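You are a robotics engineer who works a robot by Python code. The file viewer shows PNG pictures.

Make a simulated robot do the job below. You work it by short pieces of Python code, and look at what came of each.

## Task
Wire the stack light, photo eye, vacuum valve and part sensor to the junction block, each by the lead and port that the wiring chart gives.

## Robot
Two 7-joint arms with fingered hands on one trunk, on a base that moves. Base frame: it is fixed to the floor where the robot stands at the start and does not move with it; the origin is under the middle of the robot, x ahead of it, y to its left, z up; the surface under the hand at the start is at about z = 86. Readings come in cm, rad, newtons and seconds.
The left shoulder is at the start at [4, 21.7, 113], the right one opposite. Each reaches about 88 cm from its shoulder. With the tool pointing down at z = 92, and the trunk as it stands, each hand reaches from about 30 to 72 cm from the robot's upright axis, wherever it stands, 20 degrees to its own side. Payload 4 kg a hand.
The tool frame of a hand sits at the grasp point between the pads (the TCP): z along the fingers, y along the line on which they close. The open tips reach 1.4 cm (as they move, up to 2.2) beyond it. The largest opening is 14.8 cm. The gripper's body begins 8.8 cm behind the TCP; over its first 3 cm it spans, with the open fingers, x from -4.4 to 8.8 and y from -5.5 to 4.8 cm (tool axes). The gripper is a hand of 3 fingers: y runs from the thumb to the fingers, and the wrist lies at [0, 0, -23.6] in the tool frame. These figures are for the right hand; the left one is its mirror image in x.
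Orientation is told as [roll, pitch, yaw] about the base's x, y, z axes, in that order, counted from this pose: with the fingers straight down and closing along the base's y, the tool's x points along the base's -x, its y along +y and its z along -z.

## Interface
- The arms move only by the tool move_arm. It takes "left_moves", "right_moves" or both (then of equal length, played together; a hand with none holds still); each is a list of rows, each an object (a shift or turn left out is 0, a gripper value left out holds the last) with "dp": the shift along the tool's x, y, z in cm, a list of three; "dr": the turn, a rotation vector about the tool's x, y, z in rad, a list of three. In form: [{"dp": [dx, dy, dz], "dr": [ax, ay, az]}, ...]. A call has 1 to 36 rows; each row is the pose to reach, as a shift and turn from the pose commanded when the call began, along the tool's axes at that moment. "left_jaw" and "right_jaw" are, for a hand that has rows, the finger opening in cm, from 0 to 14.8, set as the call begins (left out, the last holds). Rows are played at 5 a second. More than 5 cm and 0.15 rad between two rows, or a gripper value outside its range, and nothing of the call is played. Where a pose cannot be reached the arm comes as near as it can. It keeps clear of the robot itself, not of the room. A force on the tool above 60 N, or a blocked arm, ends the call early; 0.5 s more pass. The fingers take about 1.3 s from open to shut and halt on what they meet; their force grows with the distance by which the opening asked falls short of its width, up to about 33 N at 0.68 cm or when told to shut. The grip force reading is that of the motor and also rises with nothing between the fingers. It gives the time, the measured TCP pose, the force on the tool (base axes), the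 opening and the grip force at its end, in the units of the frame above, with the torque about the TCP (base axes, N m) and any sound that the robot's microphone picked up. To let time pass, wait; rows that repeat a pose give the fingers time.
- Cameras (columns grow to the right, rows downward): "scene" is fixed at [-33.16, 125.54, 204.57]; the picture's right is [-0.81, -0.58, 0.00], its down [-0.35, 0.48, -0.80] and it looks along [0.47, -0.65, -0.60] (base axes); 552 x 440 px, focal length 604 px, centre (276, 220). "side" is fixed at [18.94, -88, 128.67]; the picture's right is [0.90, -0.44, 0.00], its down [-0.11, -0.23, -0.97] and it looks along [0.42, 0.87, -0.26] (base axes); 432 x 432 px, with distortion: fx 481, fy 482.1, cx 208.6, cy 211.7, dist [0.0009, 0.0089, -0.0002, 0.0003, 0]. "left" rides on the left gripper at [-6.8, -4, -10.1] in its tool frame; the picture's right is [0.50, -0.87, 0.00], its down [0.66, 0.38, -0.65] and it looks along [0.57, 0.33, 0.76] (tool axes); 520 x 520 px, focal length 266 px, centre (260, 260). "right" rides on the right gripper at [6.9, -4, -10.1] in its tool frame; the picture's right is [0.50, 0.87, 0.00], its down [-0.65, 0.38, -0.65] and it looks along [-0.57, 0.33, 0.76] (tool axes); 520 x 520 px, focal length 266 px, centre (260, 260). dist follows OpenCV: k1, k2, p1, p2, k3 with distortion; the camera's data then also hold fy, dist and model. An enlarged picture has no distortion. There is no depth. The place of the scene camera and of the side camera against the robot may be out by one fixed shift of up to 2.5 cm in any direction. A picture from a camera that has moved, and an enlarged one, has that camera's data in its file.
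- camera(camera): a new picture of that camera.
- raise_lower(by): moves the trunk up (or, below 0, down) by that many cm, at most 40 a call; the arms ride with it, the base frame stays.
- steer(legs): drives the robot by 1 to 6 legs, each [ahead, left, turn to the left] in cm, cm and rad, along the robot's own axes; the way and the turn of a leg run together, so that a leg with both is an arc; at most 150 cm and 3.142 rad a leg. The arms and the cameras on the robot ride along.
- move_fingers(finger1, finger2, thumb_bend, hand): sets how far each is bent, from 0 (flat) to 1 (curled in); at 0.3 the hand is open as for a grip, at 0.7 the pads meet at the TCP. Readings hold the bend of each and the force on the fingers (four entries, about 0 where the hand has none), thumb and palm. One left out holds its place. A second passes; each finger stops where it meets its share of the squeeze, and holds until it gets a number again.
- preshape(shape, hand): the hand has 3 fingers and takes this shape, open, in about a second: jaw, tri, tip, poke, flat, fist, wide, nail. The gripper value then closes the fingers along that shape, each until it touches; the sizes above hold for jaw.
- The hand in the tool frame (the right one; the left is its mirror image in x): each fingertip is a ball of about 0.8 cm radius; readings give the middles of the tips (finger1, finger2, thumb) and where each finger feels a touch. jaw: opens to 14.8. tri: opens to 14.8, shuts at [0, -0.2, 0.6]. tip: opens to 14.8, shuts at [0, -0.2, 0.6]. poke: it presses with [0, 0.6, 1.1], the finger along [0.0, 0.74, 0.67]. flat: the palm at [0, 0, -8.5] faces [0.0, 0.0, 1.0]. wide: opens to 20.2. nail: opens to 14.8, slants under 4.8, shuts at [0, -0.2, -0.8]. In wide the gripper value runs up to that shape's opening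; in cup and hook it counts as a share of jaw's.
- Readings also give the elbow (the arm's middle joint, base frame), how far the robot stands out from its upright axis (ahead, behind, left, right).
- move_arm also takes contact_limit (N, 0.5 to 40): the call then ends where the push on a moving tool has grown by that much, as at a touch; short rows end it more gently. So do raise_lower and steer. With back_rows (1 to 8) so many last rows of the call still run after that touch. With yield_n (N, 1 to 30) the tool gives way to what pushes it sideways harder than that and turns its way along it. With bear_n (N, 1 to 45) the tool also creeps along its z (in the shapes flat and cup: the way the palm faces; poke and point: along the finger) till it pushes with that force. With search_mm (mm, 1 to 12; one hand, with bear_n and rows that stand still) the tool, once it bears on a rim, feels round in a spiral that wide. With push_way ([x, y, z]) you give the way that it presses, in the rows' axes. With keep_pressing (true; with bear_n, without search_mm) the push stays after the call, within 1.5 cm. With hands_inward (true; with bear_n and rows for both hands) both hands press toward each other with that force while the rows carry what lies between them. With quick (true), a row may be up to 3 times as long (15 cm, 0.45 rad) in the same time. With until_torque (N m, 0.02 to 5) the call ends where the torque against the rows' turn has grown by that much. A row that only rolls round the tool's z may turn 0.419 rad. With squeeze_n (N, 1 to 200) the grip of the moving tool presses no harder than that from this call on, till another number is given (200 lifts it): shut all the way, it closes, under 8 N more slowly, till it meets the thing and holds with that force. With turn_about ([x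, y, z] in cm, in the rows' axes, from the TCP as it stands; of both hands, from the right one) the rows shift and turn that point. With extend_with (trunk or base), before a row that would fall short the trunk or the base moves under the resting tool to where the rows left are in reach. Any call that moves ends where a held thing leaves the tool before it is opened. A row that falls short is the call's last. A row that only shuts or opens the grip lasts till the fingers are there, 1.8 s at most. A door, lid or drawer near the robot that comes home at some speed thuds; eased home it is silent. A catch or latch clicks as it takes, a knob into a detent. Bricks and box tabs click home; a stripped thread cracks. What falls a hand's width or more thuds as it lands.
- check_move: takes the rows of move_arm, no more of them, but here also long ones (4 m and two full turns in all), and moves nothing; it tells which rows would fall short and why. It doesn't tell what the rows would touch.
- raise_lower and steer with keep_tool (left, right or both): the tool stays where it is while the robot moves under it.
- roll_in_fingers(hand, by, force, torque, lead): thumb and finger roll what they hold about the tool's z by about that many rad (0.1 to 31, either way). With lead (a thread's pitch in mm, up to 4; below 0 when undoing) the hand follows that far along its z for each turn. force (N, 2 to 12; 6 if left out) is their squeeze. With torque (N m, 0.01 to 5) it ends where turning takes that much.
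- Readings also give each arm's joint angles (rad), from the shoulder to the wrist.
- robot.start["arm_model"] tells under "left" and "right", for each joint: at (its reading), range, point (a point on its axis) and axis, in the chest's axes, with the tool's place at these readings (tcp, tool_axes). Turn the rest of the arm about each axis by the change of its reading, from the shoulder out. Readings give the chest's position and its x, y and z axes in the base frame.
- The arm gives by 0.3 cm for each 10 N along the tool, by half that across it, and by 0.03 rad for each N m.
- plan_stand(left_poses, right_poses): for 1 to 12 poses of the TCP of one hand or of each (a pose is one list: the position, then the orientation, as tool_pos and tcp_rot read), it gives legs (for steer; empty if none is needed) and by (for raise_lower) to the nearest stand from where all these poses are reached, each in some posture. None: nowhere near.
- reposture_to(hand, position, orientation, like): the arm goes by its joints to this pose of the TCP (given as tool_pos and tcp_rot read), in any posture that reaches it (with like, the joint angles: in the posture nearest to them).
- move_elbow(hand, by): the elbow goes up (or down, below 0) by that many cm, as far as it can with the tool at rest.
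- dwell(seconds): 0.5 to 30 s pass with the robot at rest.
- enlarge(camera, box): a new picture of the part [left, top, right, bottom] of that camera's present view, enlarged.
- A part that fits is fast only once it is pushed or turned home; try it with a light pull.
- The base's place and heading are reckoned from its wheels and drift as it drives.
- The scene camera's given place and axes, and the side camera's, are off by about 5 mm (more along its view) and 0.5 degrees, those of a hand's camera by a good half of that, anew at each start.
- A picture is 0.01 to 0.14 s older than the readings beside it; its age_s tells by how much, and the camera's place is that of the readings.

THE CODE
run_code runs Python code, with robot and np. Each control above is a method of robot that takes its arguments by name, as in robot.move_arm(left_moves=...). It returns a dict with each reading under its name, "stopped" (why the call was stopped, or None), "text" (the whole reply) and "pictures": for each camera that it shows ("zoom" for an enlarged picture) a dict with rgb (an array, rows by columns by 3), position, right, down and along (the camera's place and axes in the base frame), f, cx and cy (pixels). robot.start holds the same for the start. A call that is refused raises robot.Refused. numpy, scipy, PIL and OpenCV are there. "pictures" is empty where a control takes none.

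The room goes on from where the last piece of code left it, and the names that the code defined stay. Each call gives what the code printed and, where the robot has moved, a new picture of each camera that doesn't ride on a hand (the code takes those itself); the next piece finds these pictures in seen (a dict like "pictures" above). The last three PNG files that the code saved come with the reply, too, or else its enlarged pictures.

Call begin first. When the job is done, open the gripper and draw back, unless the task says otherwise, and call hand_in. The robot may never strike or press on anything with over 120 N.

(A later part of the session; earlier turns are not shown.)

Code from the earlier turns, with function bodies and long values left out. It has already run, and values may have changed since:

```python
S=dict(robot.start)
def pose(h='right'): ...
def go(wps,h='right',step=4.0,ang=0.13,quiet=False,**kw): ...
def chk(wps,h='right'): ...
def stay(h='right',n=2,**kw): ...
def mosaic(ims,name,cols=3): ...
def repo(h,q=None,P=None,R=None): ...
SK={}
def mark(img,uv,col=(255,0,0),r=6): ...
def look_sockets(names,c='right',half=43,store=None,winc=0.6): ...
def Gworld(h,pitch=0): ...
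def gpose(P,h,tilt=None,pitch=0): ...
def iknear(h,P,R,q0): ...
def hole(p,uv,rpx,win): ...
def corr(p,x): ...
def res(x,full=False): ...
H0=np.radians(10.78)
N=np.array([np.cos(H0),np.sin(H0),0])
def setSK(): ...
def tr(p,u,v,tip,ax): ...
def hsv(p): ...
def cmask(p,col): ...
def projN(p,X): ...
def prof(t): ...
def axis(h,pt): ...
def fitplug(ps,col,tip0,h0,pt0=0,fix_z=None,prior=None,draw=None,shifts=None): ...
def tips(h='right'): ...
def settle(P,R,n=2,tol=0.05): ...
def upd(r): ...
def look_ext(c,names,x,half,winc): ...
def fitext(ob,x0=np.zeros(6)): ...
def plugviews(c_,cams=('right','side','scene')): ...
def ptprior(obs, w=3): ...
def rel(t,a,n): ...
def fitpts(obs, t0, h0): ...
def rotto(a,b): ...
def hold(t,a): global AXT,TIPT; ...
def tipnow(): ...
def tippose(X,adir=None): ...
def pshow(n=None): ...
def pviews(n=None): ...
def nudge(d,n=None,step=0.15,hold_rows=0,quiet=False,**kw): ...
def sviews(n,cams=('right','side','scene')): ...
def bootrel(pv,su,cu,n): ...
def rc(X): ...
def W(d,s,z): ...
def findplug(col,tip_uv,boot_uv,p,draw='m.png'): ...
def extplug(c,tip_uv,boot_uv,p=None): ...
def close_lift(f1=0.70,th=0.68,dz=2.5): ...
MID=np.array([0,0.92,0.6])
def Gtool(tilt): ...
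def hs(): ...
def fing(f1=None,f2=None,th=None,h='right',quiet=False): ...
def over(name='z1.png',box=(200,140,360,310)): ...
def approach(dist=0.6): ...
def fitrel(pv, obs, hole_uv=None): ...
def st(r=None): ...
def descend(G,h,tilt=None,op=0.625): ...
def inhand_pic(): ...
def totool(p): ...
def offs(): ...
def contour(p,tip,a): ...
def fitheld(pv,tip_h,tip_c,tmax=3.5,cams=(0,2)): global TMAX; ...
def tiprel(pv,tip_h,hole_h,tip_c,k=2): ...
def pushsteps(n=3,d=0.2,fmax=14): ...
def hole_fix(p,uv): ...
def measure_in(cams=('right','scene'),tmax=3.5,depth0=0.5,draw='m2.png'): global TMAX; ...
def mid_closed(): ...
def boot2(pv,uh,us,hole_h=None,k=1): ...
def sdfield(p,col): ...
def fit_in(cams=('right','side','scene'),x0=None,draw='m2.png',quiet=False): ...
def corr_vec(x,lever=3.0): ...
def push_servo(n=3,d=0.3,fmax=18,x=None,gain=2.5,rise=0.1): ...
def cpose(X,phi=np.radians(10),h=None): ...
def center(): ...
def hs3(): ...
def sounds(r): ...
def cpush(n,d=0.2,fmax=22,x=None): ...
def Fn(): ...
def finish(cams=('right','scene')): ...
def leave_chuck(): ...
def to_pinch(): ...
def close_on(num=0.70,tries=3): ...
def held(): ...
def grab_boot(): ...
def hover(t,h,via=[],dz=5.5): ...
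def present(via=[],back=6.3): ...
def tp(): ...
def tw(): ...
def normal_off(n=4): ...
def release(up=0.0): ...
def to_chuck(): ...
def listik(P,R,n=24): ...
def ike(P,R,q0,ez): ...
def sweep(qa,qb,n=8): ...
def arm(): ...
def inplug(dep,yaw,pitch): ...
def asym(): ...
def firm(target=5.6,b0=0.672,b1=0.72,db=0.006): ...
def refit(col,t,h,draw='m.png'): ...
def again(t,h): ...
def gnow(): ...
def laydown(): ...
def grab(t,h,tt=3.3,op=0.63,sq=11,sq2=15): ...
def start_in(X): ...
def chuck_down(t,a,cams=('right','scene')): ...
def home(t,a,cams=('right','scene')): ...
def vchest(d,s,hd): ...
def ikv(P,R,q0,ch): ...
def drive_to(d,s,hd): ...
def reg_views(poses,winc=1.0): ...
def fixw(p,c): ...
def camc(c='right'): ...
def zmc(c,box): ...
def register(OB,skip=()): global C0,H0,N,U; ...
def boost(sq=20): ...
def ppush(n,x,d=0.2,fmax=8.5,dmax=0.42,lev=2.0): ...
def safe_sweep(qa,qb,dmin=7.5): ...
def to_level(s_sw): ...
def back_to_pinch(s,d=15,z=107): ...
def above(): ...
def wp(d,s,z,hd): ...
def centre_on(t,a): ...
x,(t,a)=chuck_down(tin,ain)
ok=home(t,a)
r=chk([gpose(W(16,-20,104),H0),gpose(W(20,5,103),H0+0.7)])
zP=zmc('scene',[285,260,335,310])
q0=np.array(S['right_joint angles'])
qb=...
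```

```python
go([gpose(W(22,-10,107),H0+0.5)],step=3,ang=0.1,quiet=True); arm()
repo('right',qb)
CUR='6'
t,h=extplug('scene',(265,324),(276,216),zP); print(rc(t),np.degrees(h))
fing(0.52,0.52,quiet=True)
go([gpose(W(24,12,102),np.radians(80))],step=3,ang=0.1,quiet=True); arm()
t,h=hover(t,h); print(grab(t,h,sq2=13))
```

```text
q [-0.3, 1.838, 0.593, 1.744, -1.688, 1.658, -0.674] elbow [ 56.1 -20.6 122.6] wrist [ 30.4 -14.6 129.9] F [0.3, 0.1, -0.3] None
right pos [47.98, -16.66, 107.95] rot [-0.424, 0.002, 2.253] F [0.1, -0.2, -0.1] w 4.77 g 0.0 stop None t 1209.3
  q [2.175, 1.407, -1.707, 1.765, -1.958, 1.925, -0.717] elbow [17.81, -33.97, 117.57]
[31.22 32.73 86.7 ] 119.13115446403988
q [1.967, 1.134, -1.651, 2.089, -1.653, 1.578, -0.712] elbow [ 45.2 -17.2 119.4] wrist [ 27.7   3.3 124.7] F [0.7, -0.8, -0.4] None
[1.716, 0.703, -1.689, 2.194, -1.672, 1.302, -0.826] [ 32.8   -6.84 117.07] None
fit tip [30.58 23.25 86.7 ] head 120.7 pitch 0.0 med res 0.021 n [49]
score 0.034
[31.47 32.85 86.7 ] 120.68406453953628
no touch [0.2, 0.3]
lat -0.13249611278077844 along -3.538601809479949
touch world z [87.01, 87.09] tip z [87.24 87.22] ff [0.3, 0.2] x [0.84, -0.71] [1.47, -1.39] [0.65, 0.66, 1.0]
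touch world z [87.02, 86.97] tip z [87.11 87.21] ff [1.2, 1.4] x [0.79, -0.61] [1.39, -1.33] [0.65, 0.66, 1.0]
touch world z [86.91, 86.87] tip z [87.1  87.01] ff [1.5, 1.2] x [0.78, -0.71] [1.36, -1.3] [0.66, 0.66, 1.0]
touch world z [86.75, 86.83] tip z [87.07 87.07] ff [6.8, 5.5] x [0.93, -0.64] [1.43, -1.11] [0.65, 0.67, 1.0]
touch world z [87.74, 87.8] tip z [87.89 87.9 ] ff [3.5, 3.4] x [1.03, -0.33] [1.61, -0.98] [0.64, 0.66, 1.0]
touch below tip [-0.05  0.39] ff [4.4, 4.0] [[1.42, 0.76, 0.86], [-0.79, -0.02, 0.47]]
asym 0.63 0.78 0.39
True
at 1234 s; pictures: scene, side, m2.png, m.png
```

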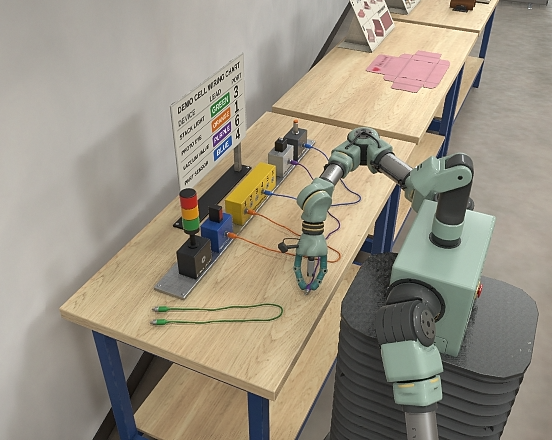

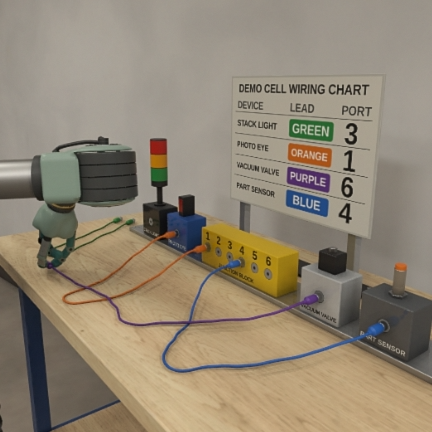

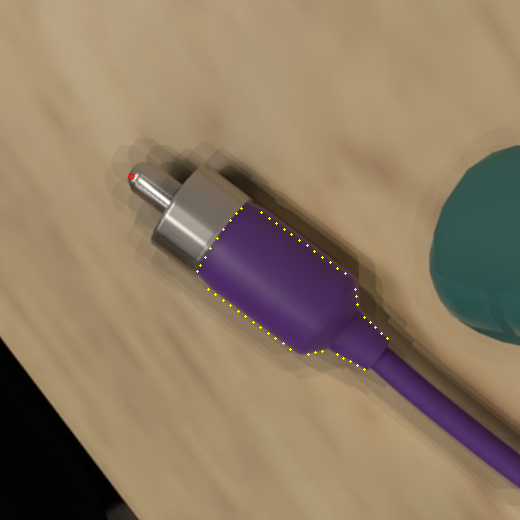

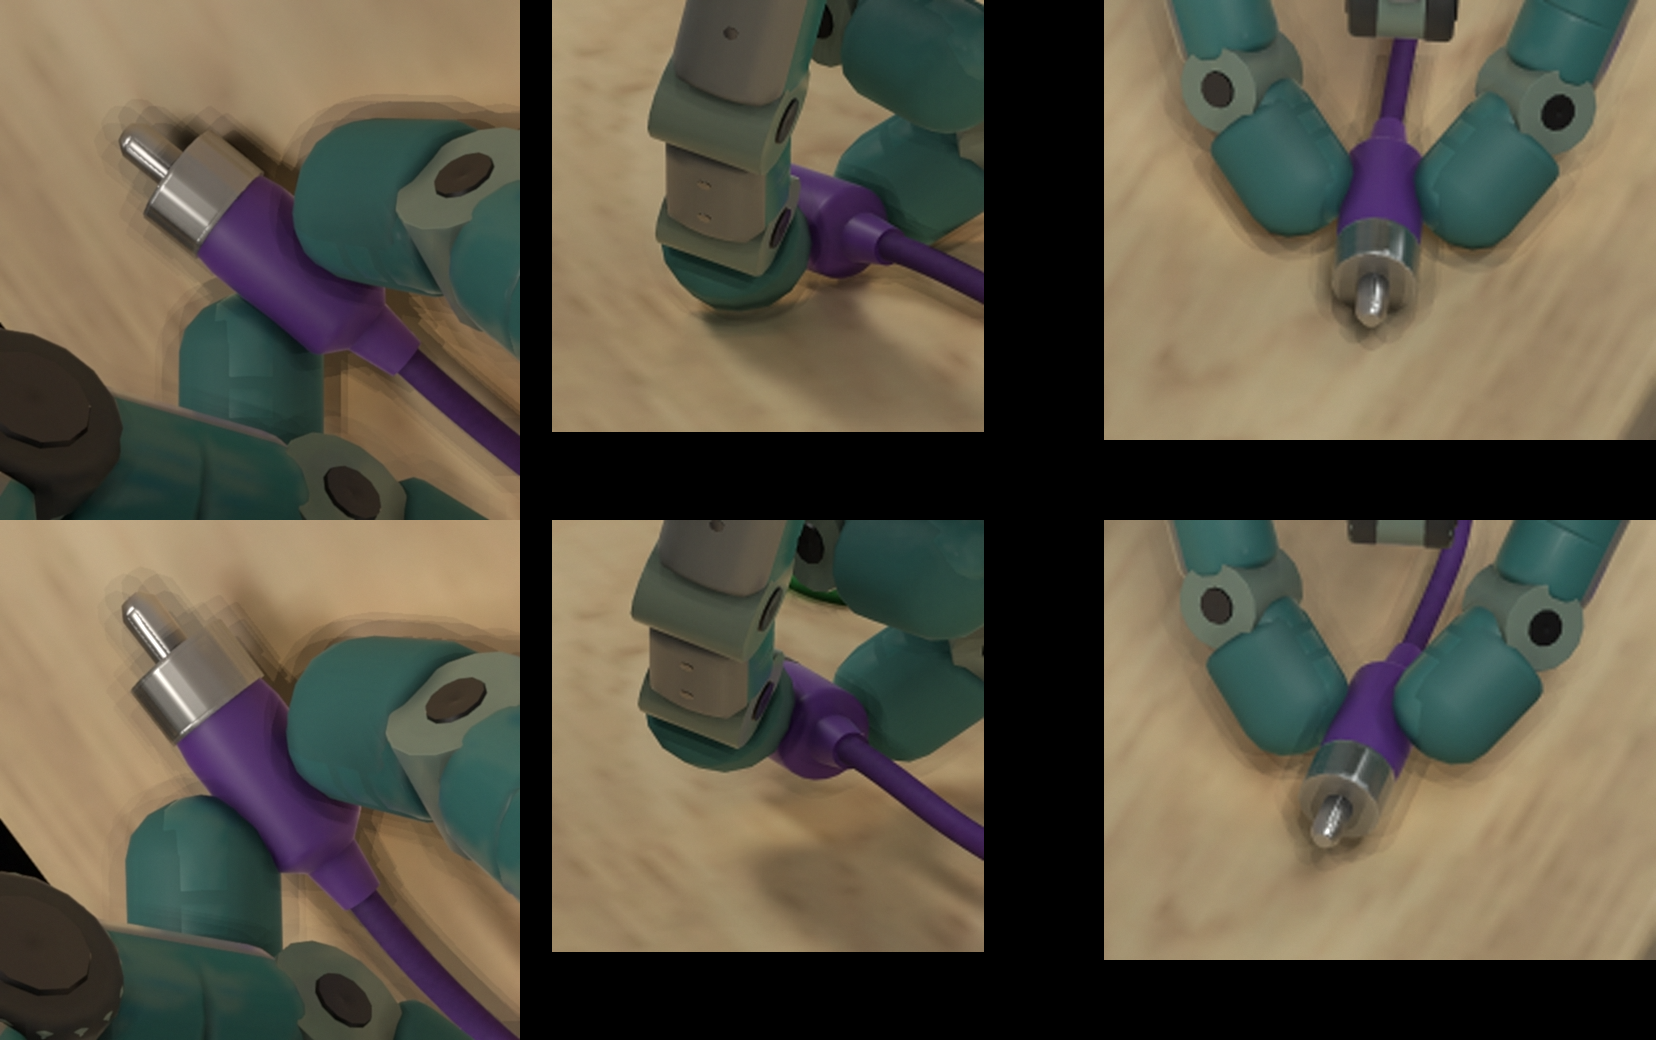

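```python
z_=gnow()[2]+0.2
go([wp(25,30,z_,92),wp(21,28.5,z_,78)],step=0.8,ang=0.06,quiet=True); tw()
if held(): laydown()
else: fing(0.62,0.62,quiet=True)
pv=plugviews(gnow()+axis(H0+1.3,0)*1); mosaic([v['rgb'] for v in pv],'m.png',3)
h=H0+np.radians(75); t=gnow()+axis(h,0)*3.3; t[2]=86.7
t,h=again(t,h)
```

```text
touch world z [88.18, 88.43] tip z [88.09 88.83] ff [4.4, 4.1] x [1.03, -0.28] [1.58, -0.79] [0.64, 0.71, 1.0]
touch world z [86.88, 87.07] tip z [87.04 87.3 ] ff [2.8, 3.4] x [0.84, -0.43] [1.38, -1.05] [0.65, 0.67, 1.0]
touch world z [85.97, None] tip z [87.01 87.11] ff [0.8, 0.0] x [1.54, None] [1.97, -1.95] [0.62, 0.63, 1.0]
[1.682, 0.712, -1.651, 2.07, -1.887, 1.304, -0.316] [ 32.61  -7.06 115.74] None
fit tip [41.99 24.12 86.7 ] head 88.3 pitch 0.0 med res 0.022 n [49]
score 0.031
[20.09 31.62 86.7 ] 88.34776134872033
at 1248 s; pictures: scene, side, m.png, m2.png
```

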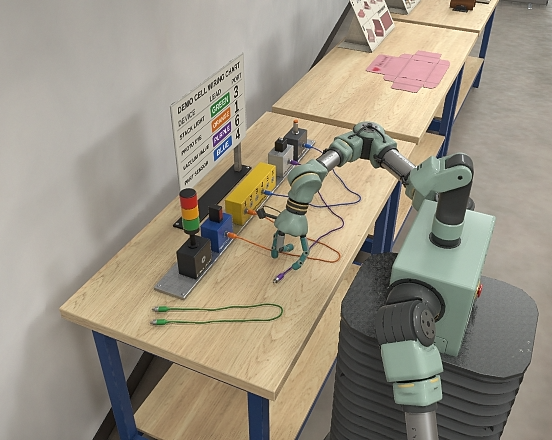

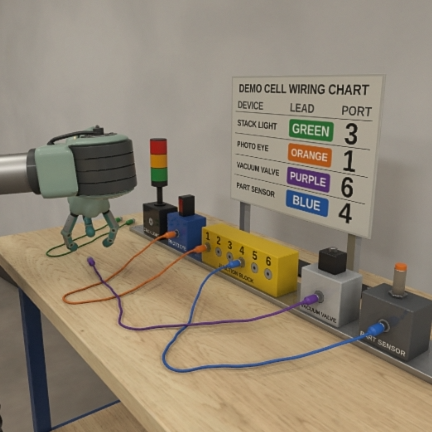

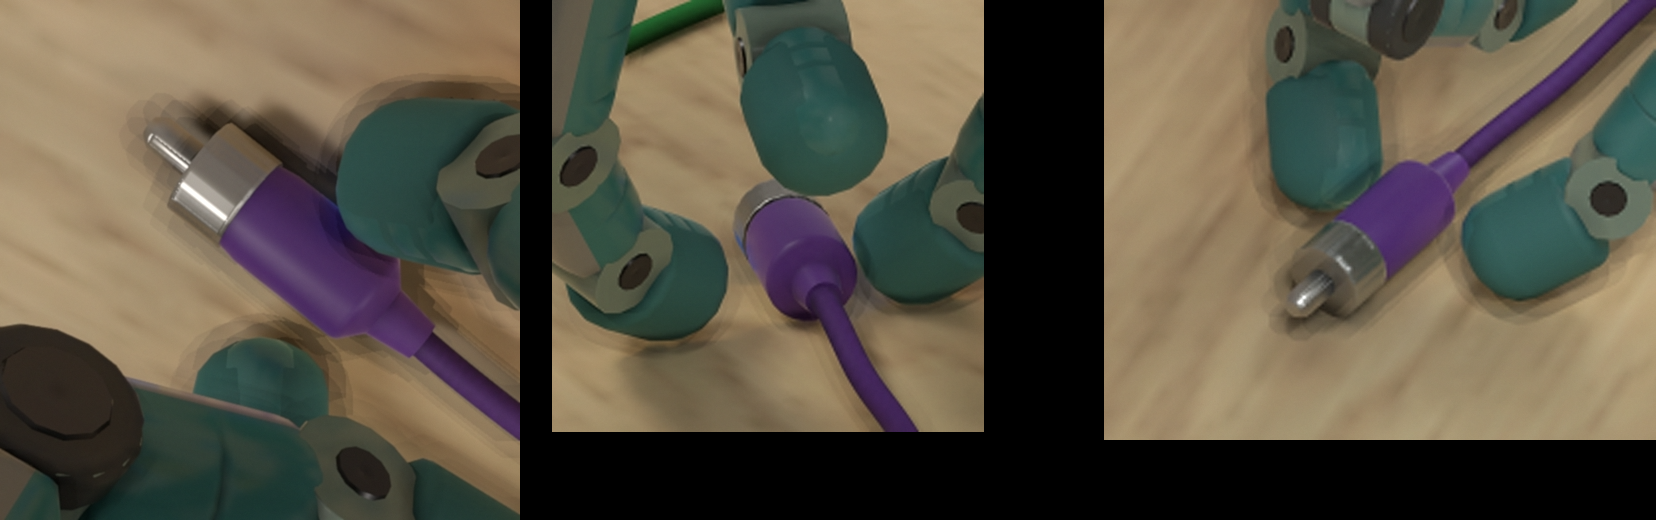

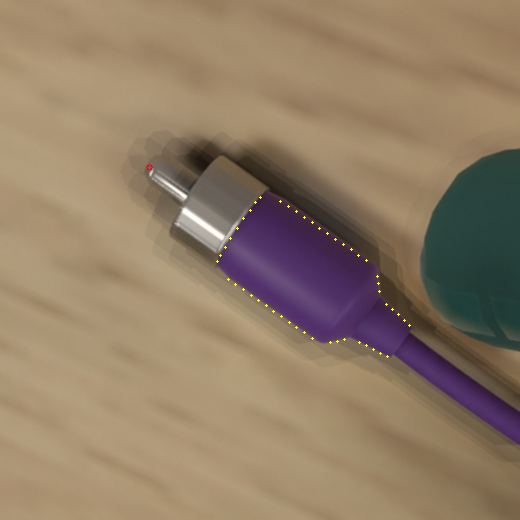

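```python
def grab(t,h,tt=3.3,op=0.63,sq=10,sq2=14):
    stay(n=1,squeeze_n=4)
    G=t-axis(h,0)*tt
    fing(op,op,quiet=True)
    go([gpose(G+[0,0,3],h)],quiet=True); go([gpose(G+[0,0,1.0],h)],quiet=True); stay(n=1)
    for i in range(3):
        nudge([0,0,-1.2],step=0.08,contact_limit=2.5,quiet=True); tw()
        if max(S['right_finger forces'][:2])>0.45 or tips()[:2,2].mean()<86.95: break
    T=tips()[:2]; l=axis(h+np.pi/2,0); off=((T-t)@l).mean(); al=((T-t)@axis(h,0)).mean(); print('lat',off,'along',al)
    if T[:,2].mean()>87.17: print('TOO HIGH'); mosaic([v['rgb'] for v in plugviews(G+axis(h,0)*0.8)],'m.png',3); return False
    nudge(np.array([0,0,.07])-l*off*0.7,n=1,hold_rows=1,quiet=True)
    for i in range(3):
        fing(0.70,0.70,quiet=True); tw()
        if S['right_fingertips'][0][0]-S['right_fingertips'][1][0]<2.98: break
        nudge([0,0,0.04],n=1,quiet=True)
    nudge([0,0,-1.2],step=0.08,contact_limit=6,quiet=True); tw()
    stay(n=1,squeeze_n=sq); fing(0.70,0.70,quiet=True); tw()
    pv1=plugviews(G+axis(h,0)*0.8)
    nudge([0,0,1.2],step=0.3,hold_rows=2,quiet=True); tw()
    if min(S['right_finger forces'][:2])>0.5:
        if np.mean(S['right_finger forces'][:2])<3: fing(0.70,0.70,quiet=True); normal_off(2)
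        if np.mean(S['right_finger forces'][:2])<3.3: stay(n=1,squeeze_n=sq2); fing(0.70,0.70,quiet=True)
        normal_off(2); print('asym %.2f %.2f %.2f'%asym())
    pv2=plugviews(G+axis(h,0)*0.8+[0,0,0.6]); mosaic([v['rgb'] for v in pv1+pv2],'m.png',3)
    return held()
print(grab(t,h,sq2=13))
```

```text
touch world z [None, 86.03] tip z [87.07 87.11] ff [0.2, 0.5] x [None, -1.49] [1.72, -1.91] [0.64, 0.63, 1.0]
lat -0.00070288867327295 along -3.3874148719561687
touch world z [86.85, 86.93] tip z [87.17 87.14] ff [0.3, 0.5] x [0.69, -0.66] [1.45, -1.57] [0.66, 0.65, 1.0]
touch world z [86.98, 86.91] tip z [87.25 87.1 ] ff [1.3, 0.9] x [0.7, -0.79] [1.3, -1.46] [0.66, 0.65, 1.0]
touch world z [86.8, 86.76] tip z [87.01 87.03] ff [1.0, 0.9] x [0.77, -0.71] [1.42, -1.48] [0.66, 0.65, 1.0]
touch world z [86.84, 86.59] tip z [86.96 87.06] ff [2.5, 3.8] x [0.72, -0.88] [1.28, -1.47] [0.66, 0.65, 1.0]
touch world z [87.94, 87.88] tip z [88.07 88.  ] ff [1.6, 1.6] x [0.72, -0.74] [1.26, -1.49] [0.66, 0.65, 1.0]
touch below tip [0.09 0.17] ff [2.8, 2.5] [[1.2, 0.57, 0.84], [-1.42, 0.7, 0.96]]
touch below tip [0.13 0.09] ff [5.9, 5.5] [[0.97, 0.45, 0.71], [-1.51, 0.57, 0.93]]
asym -0.54 -0.12 -0.22
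True
at 1269 s; pictures: scene, side, m.png
```

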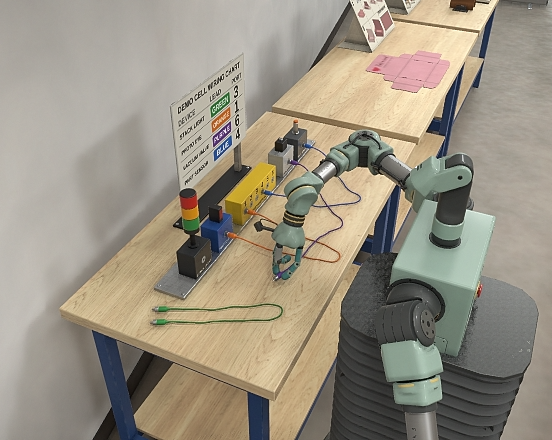

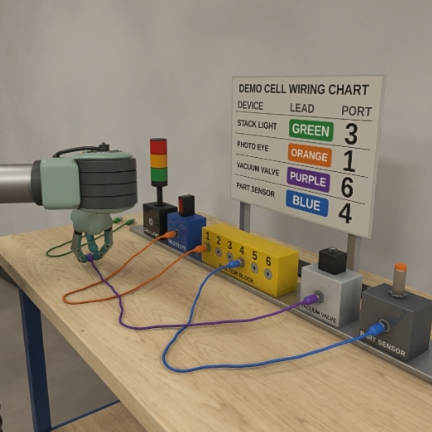

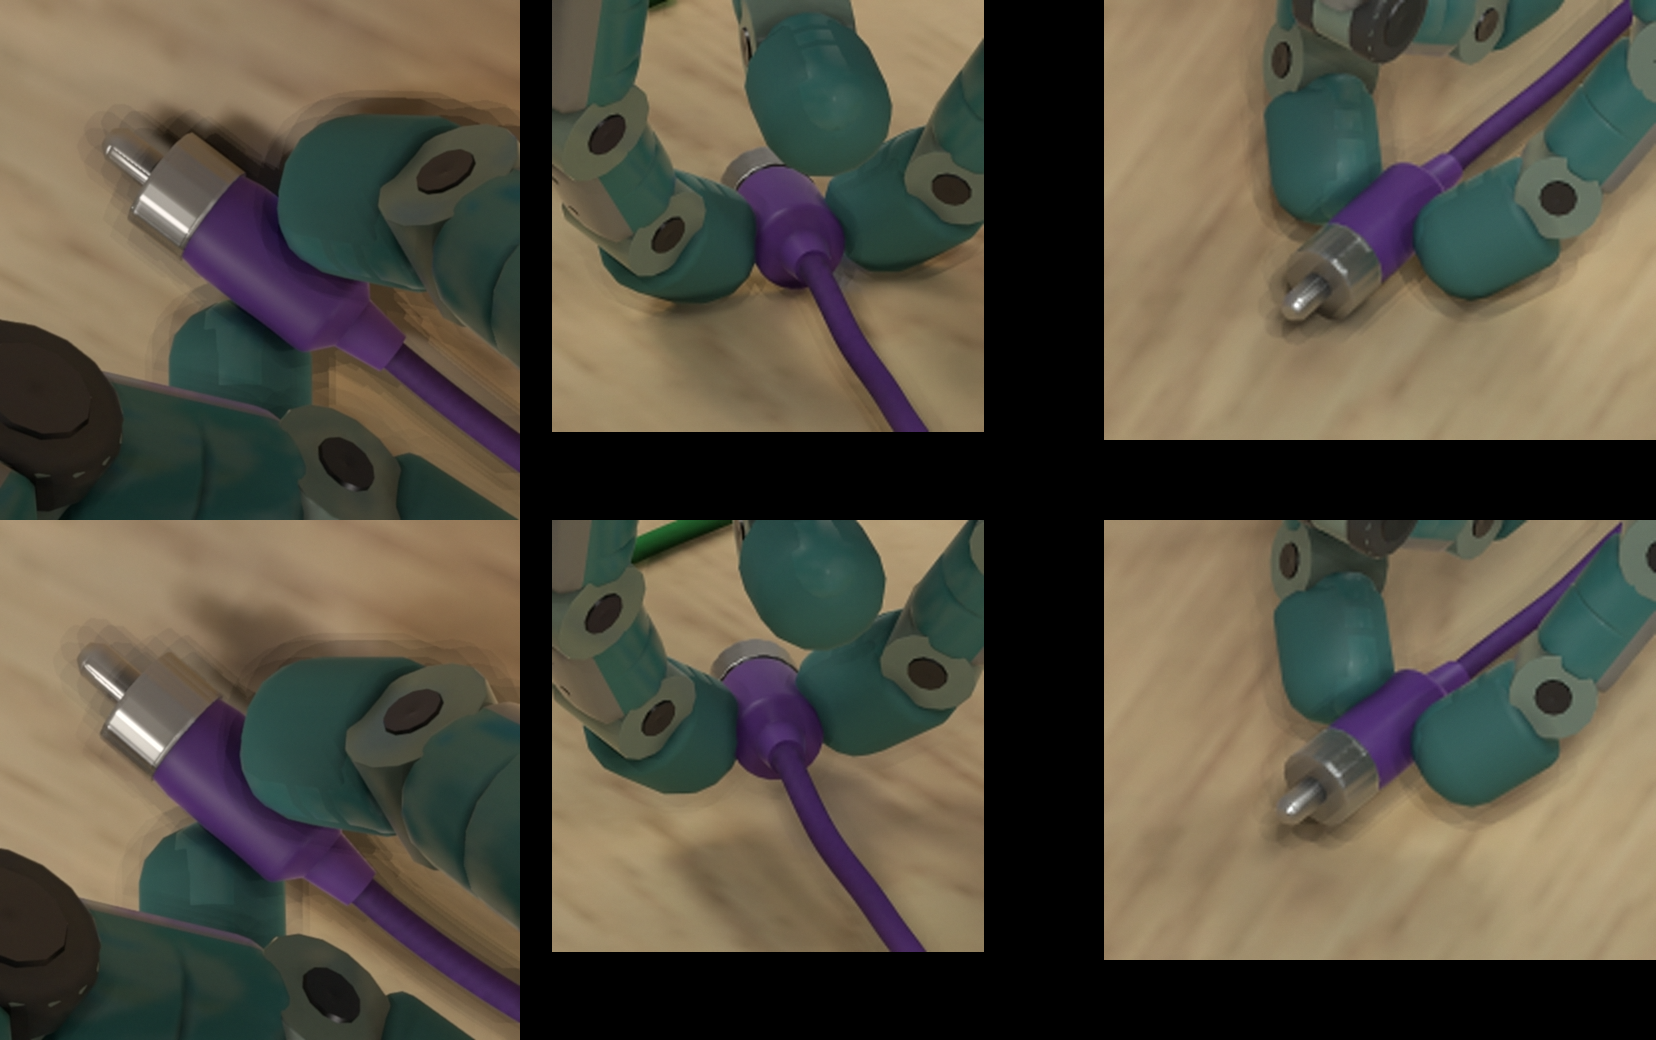

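```python
go([wp(17,26,90.5,62),wp(13,19,92.5,42),wp(11,9,93.5,20)],step=1.0,ang=0.06,quiet=True); tw()
if held():
    go([wp(10.5,-1,94,3),wp(9.5,-9,93,-8)],step=1.0,ang=0.06,quiet=True); tw()
if held(): pv=present(); normal_off(2); print(asym()); arm()
```

```text
touch world z [93.47, 93.24] tip z [93.57 93.34] ff [5.9, 5.5] x [0.42, -1.04] [0.97, -1.51] [0.68, 0.64, 1.0]
touch world z [93.07, 92.77] tip z [93.19 92.91] ff [5.8, 5.5] x [0.41, -0.96] [0.94, -1.51] [0.68, 0.64, 1.0]
right pos [63.98, -13.99, 92.66] rot [-0.424, -0.006, 1.755] F [-0.6, -0.1, -1.2] w 3.75 g 6.0 stop None t 1280.7
bend [0.68, 0.64, 1.0] tips [[0.94, 0.44, 0.69], [-1.51, 0.57, 0.93]] ff [5.7, 5.4] 0.0 touch [[0.42, 0.64, 0.82], [-0.92, 0.68, 0.99], None] F [-0.16, -0.05, -0.33] z [91.82 91.55]
touch below tip [0.12 0.12] ff [5.8, 5.4] [[0.94, 0.44, 0.69], [-1.51, 0.57, 0.93]]
(np.float64(-0.5700000000000001), np.float64(-0.12999999999999995), np.float64(-0.2400000000000001))
q [1.667, 1.089, -1.663, 1.435, -2.066, 1.379, -0.017] elbow [ 42.5 -16.5 113.9] wrist [ 15.6 -10.1 114.4] F [-0.3, 0.4, 0.2] None
at 1282 s; pictures: scene, side, m.png
```

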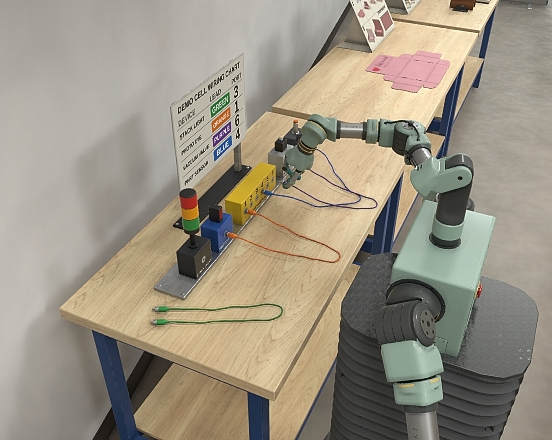

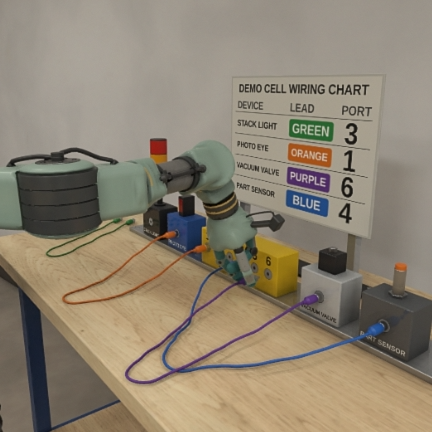

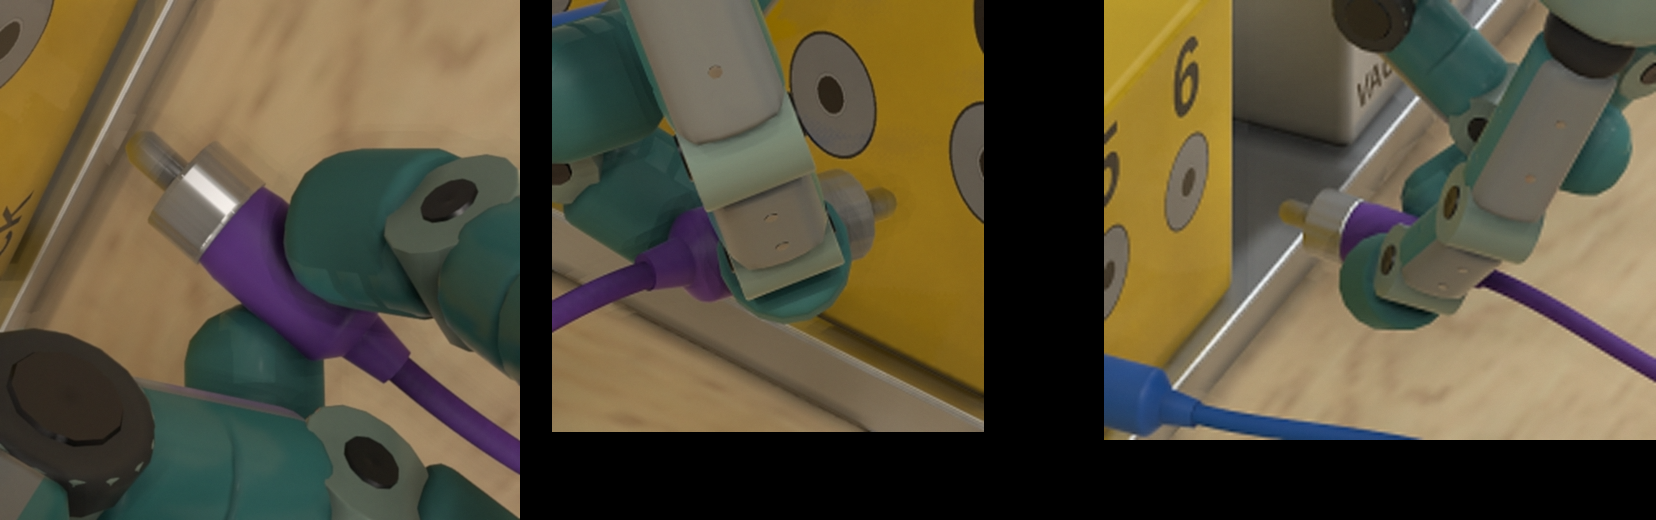

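```python
P,R=pose()
t,a=fitpts([(pv[0],0,133,137),(pv[0],4.95,399,367),(pv[1],0,343,200),(pv[1],4.95,95,274),(pv[2],0,176,210),(pv[2],4.95,383,277)],P+R@MID+N*3,H0)
rel(t,a,CUR); hold(t,a); pv=approach(0.55)
```

```text
res [-0.05  0.01 -0.03 -0.03 -0.04  0.04 -0.02  0.03  0.06 -0.02 -0.03 -0.04]
tip rel 6: ahead -2.25 left -0.00 up -0.07 | yaw err -3.9 pitch 1.4
in hand [ 0.07 -2.41  2.43] [ 0.07 -0.92  0.39]
tip rel 6: ahead -0.45 left -0.03 up 0.03 | yaw err 0.3 pitch -0.0
bend [0.68, 0.64, 1.0] tips [[0.94, 0.44, 0.69], [-1.51, 0.57, 0.93]] ff [5.8, 5.4] 0.0 touch [[0.46, 0.62, 0.75], [-1.04, 0.73, 1.0], None] F [0.01, 0.01, -0.19] z [91.99 91.73]
at 1285 s; pictures: scene, side, m.png
```

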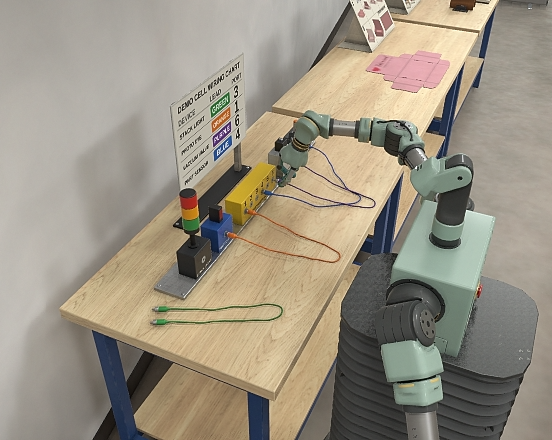

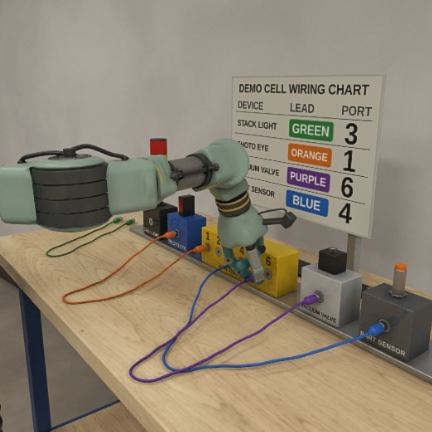

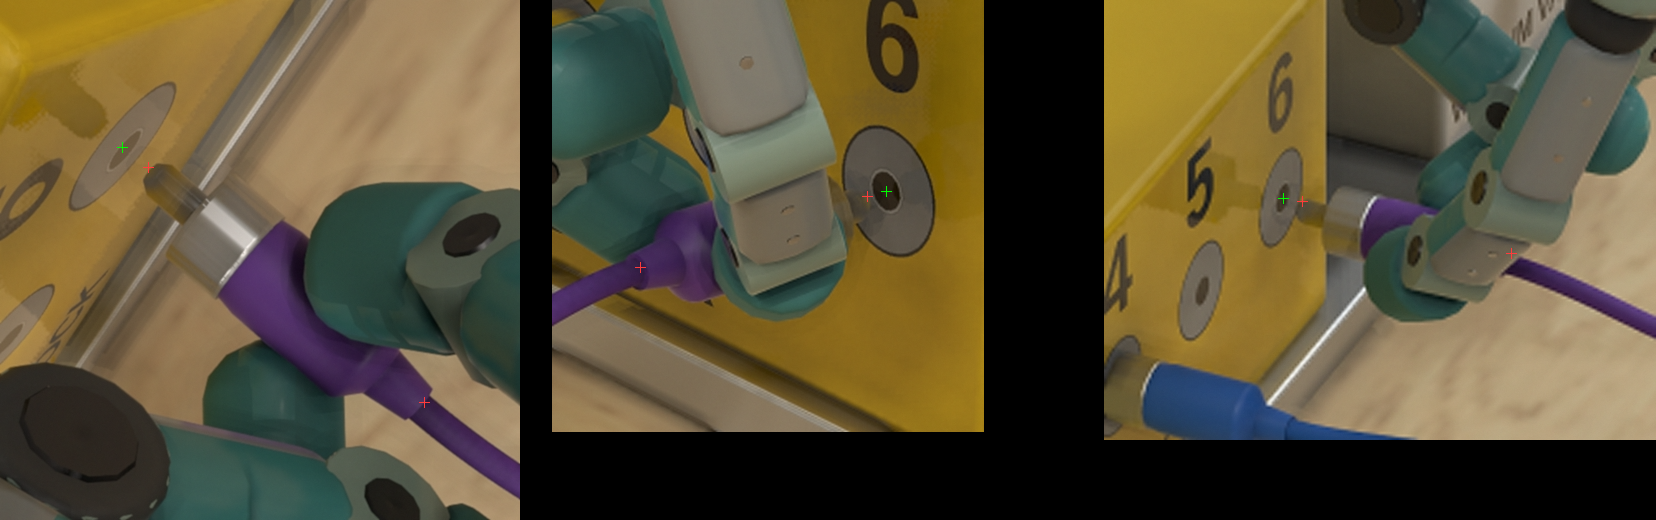

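```python
X=tiprel(pv,(149,170),(123,150),(194,209))
x,_=start_in(X)
if x[0]>0.04 and held(): x=ppush(4,x,d=0.18,fmax=5.5,dmax=0.42); tw()
```

```text
tip ahead -0.40 left 0.06 up -0.14 [0.01 0.01]
in hand [-0.01 -2.39  2.61] [ 0.07 -0.92  0.39]
tip -0.09 0.12 -0.09 | F n,u,z 0.2 0.3 -0.4 | fing [5.9, 5.4] [[0.94, 0.44, 0.69], [-1.51, 0.57, 0.93]] |  []
tip 0.08 0.08 -0.08 | F n,u,z -0.2 0.1 -0.2 | fing [5.7, 5.6] [[0.84, 0.51, 0.58], [-1.51, 0.57, 0.93]] |  []
tip 0.18 0.02 -0.13 | F n,u,z -1.7 0.3 0.1 | fing [6.0, 5.6] [[0.88, 0.58, 0.66], [-1.6, 0.69, 0.92]] |  []
touch world z [91.84, 91.6] tip z [91.97 91.7 ] ff [6.0, 5.6] x [0.38, -1.04] [0.88, -1.6] [0.68, 0.64, 1.0]
IN depth 0.05 yaw -1.2 pitch -0.9  (cam shift -0.14 0.03, inliers 63/135)
tip 0.38 0.13 -0.10 | F n,u,z -2.7 0.3 0.4 | fing [6.0, 5.8] [[0.88, 0.58, 0.66], [-1.59, 0.77, 0.91]] |  []
IN depth 0.10 yaw 0.3 pitch -0.2  (cam shift -0.03 0.01, inliers 65/135)
tip 0.64 0.05 -0.04 | F n,u,z -3.7 0.1 0.3 | fing [6.2, 6.0] [[0.74, 0.7, 0.68], [-1.59, 0.77, 0.91]] |  []
IN depth 0.19 yaw -1.3 pitch 1.4  (cam shift -0.06 -0.09, inliers 65/135)
tip 0.63 -0.01 -0.10 | F n,u,z -4.9 0.5 -0.1 | fing [6.1, 6.3] [[0.79, 0.8, 0.78], [-1.62, 0.82, 0.9]] |  []
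IN depth 0.24 yaw -0.2 pitch 1.4  (cam shift 0.03 0.00, inliers 64/135)
tip 0.90 -0.11 -0.05 | F n,u,z -6.2 0.2 0.4 | fing [6.2, 6.4] [[0.73, 0.9, 0.73], [-1.62, 0.82, 0.9]] |  []
IN depth 0.30 yaw 0.4 pitch 1.0  (cam shift -0.14 -0.16, inliers 64/135)
touch world z [91.85, 91.69] tip z [91.88 91.76] ff [6.2, 6.4] x [0.26, -1.12] [0.73, -1.62] [0.68, 0.63, 1.0]
at 1292 s; pictures: scene, side, m.png, m2.png
```

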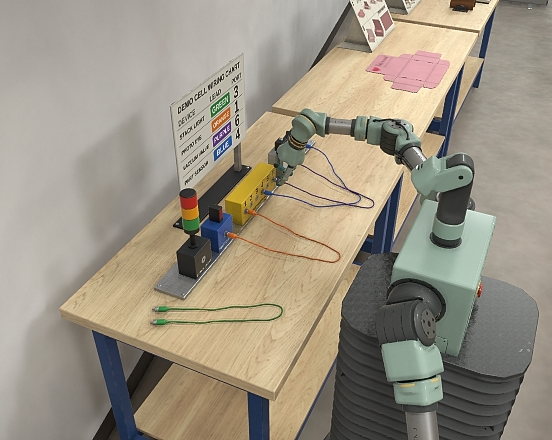

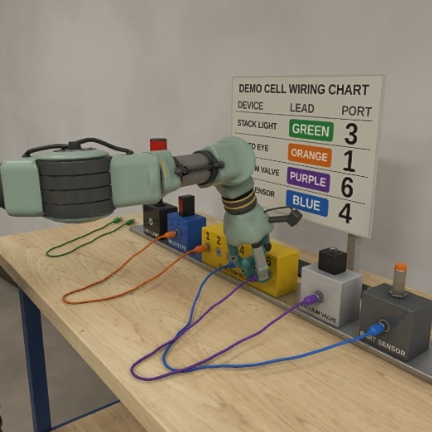

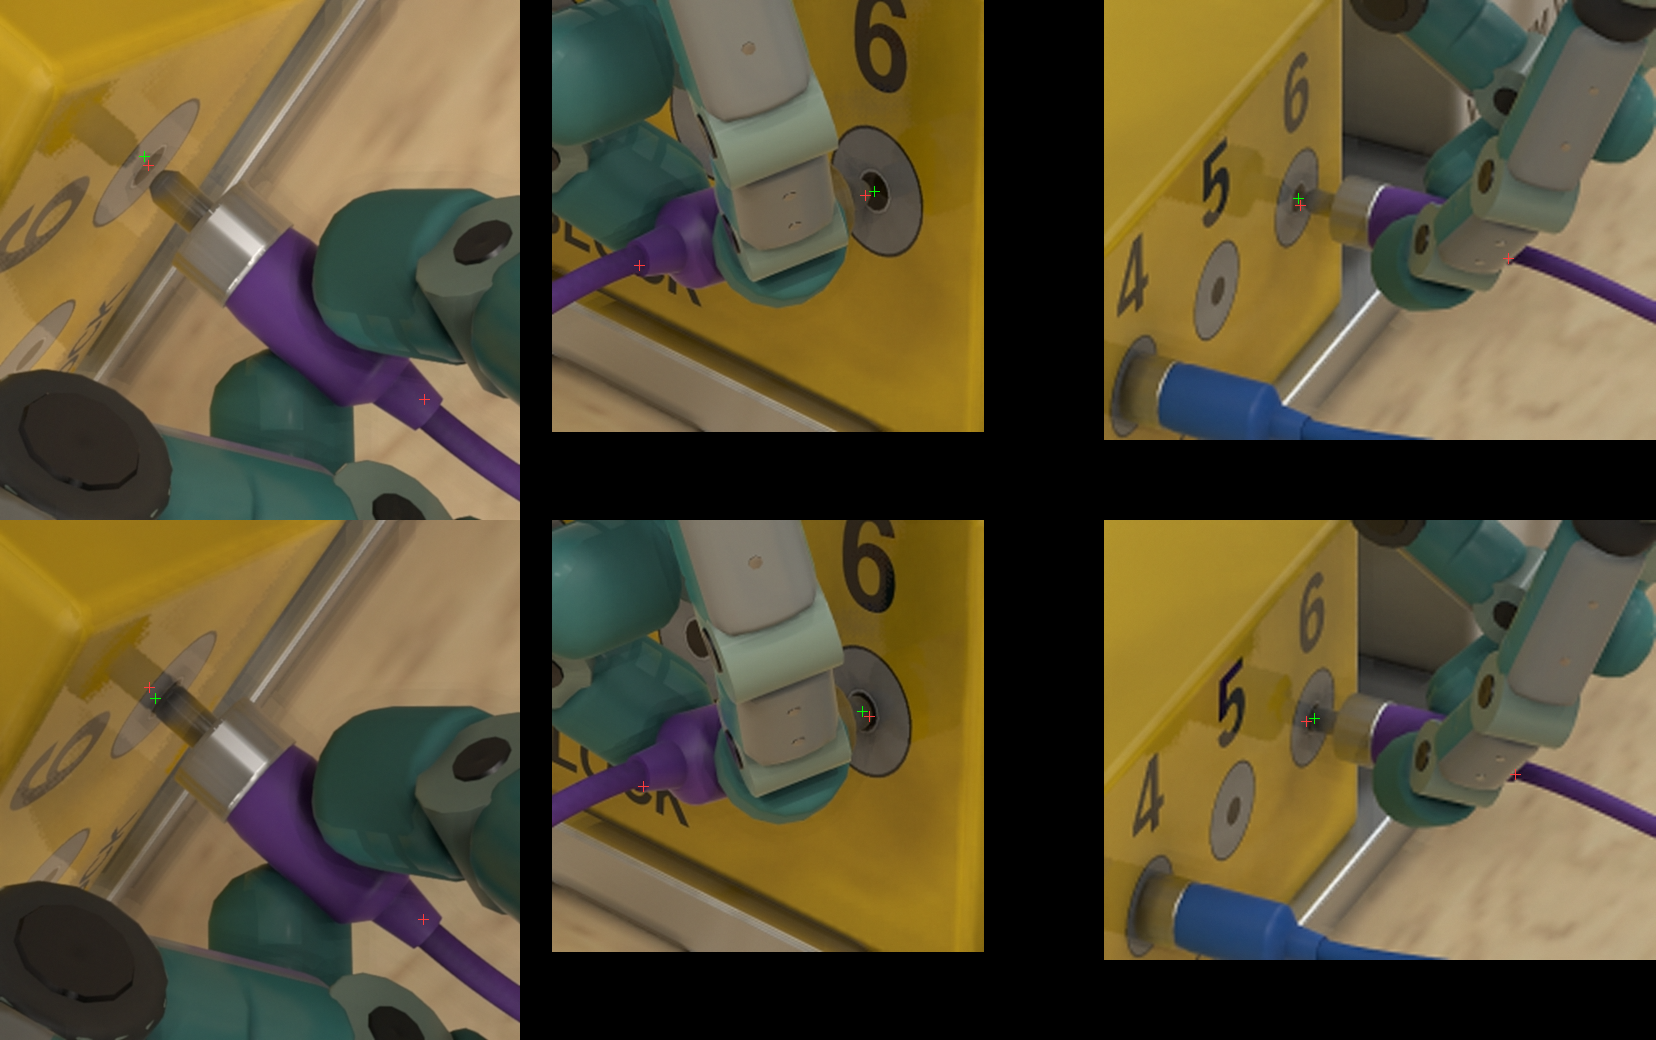

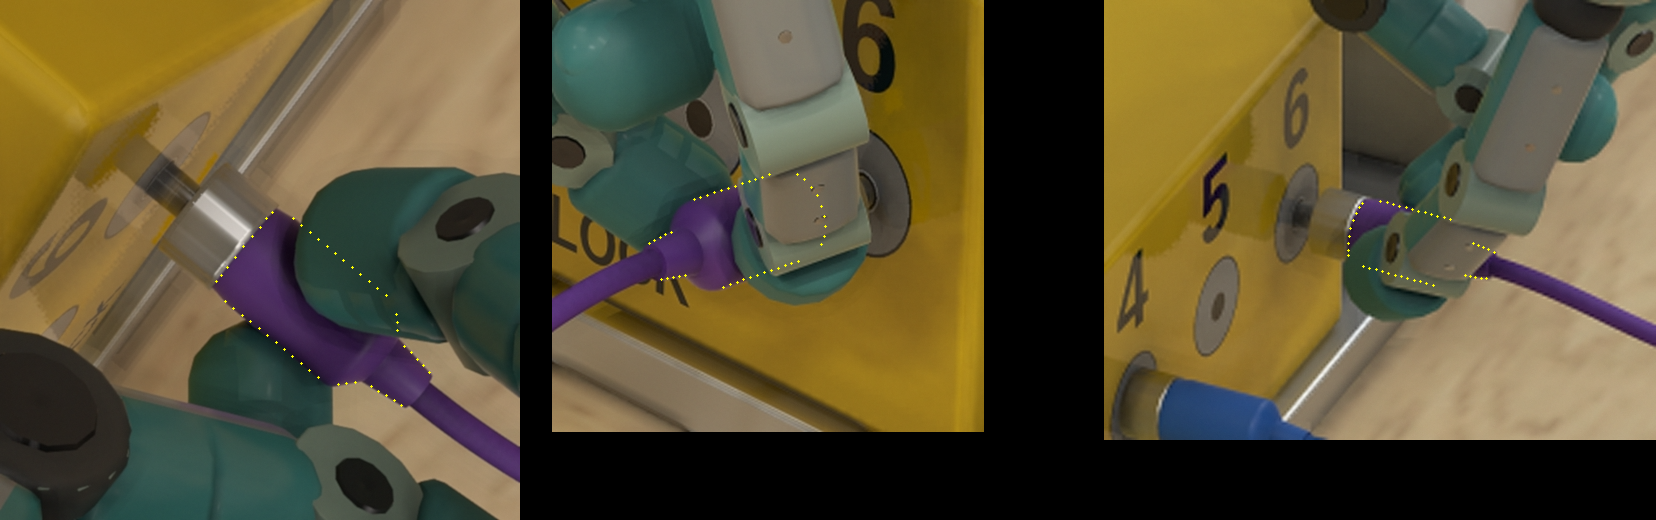

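```python
x=ppush(3,x,d=0.16,fmax=7.5,dmax=0.38); tw()
x,(tin,ain)=release()
assert x[0]>0.28
centre_on(tin,ain); to_chuck(); arm()
r=chk([cpose(SK[CUR]-N*7+[0,0,9]),cpose(SK[CUR]-N*3+[0,0,4]),cpose(SK[CUR]-N*2.0)])
x,(tin,ain)=fit_in(cams=('side','scene'))
```

```text
tip 0.94 -0.07 -0.04 | F n,u,z -6.7 0.3 0.5 | fing [6.3, 6.4] [[0.75, 0.99, 0.69], [-1.58, 0.93, 0.89]] |  []
IN depth 0.33 yaw -0.4 pitch 2.1  (cam shift -0.12 -0.07, inliers 64/135)
tip 1.07 -0.15 0.05 | F n,u,z -7.0 0.3 0.5 | fing [6.2, 6.3] [[0.75, 0.99, 0.69], [-1.58, 0.93, 0.89]] |  []
IN depth 0.35 yaw -0.3 pitch 1.9  (cam shift -0.03 -0.02, inliers 62/135)
tip 1.28 -0.12 0.12 | F n,u,z -7.6 0.2 0.5 | fing [6.2, 6.4] [[0.81, 1.11, 0.71], [-1.58, 0.93, 0.89]] |  []
IN depth 0.36 yaw -0.2 pitch 0.1  (cam shift -0.00 -0.10, inliers 62/135)
touch world z [91.93, 91.75] tip z [91.99 91.92] ff [6.2, 6.4] x [0.13, -1.07] [0.81, -1.58] [0.67, 0.63, 1.0]
tip 1.07 -0.04 0.04 | F n,u,z -3.5 0.4 -0.5 | fing [4.8, 5.5] [[0.84, 1.02, 0.73], [-1.6, 0.66, 0.86]] |  []
tip 1.00 -0.15 0.09 | F n,u,z -2.2 -0.0 -0.7 | fing [5.0, 4.9] [[0.88, 0.96, 0.63], [-1.6, 0.66, 0.86]] |  []
IN depth 0.37 yaw -0.3 pitch -0.7  (cam shift -0.09 -0.16, inliers 59/135)
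no touch [0.0, 0.0]
bend [0.61, 0.61, 1.0] tips [[2.15, 1.22, 0.52], [-2.06, 1.17, 0.63]] ff [0.0, 0.0] 0.1 touch None F [-0.32, -0.1, 0.11] z [92.09 92.02]
IN depth 0.37 yaw -0.1 pitch -0.8  (cam shift -0.07 -0.17, inliers 71/135)
shift 0.42889672331952106
[0.61, 0.61, 0.6] [[2.27, 1.3, 0.67], [-2.23, 1.37, 0.61], [0.03, -2.59, 0.64]] 3.64
q [1.908, 1.084, -1.724, 1.408, -2.018, 1.616, -0.225] elbow [ 43.2 -16.3 119. ] wrist [ 16.7 -10.8 124. ] F [0.5, 0.3, -0.3] None
every row is in reach
right fingertips at the last pose, as now bent (base frame): [[67.5, -15.7, 90.2], [66.7, -11.4, 90.2], [67.8, -13.4, 94.1]]
IN depth 0.38 yaw 0.4 pitch -1.2  (cam shift -0.00 -0.00, inliers 58/86)
at 1309 s; pictures: scene, side, m2.png
```

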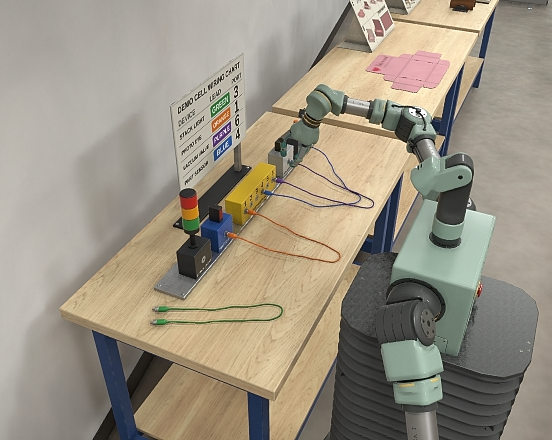

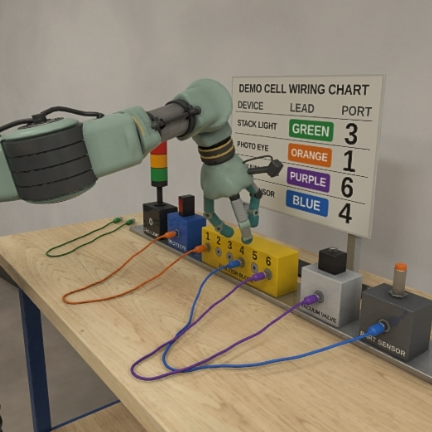

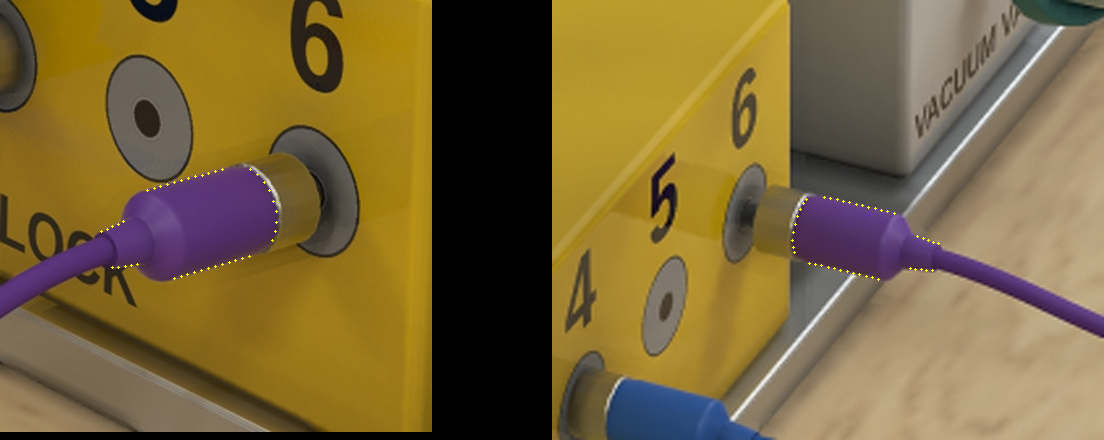

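```python
go([cpose(SK[CUR]-N*7+[0,0,10])],step=2,ang=0.08,quiet=True); arm()
if rc(S['right_elbow'])[2]>99: above()
```

```text
q [0.209, 0.885, 0.175, 2.016, -2.754, 0.967, 0.07] elbow [ 54.3 -14.2  91. ] wrist [ 31.3 -10.1 106. ] F [-0.5, -0.7, 0.4] None
at 1314 s; pictures: scene, side
```

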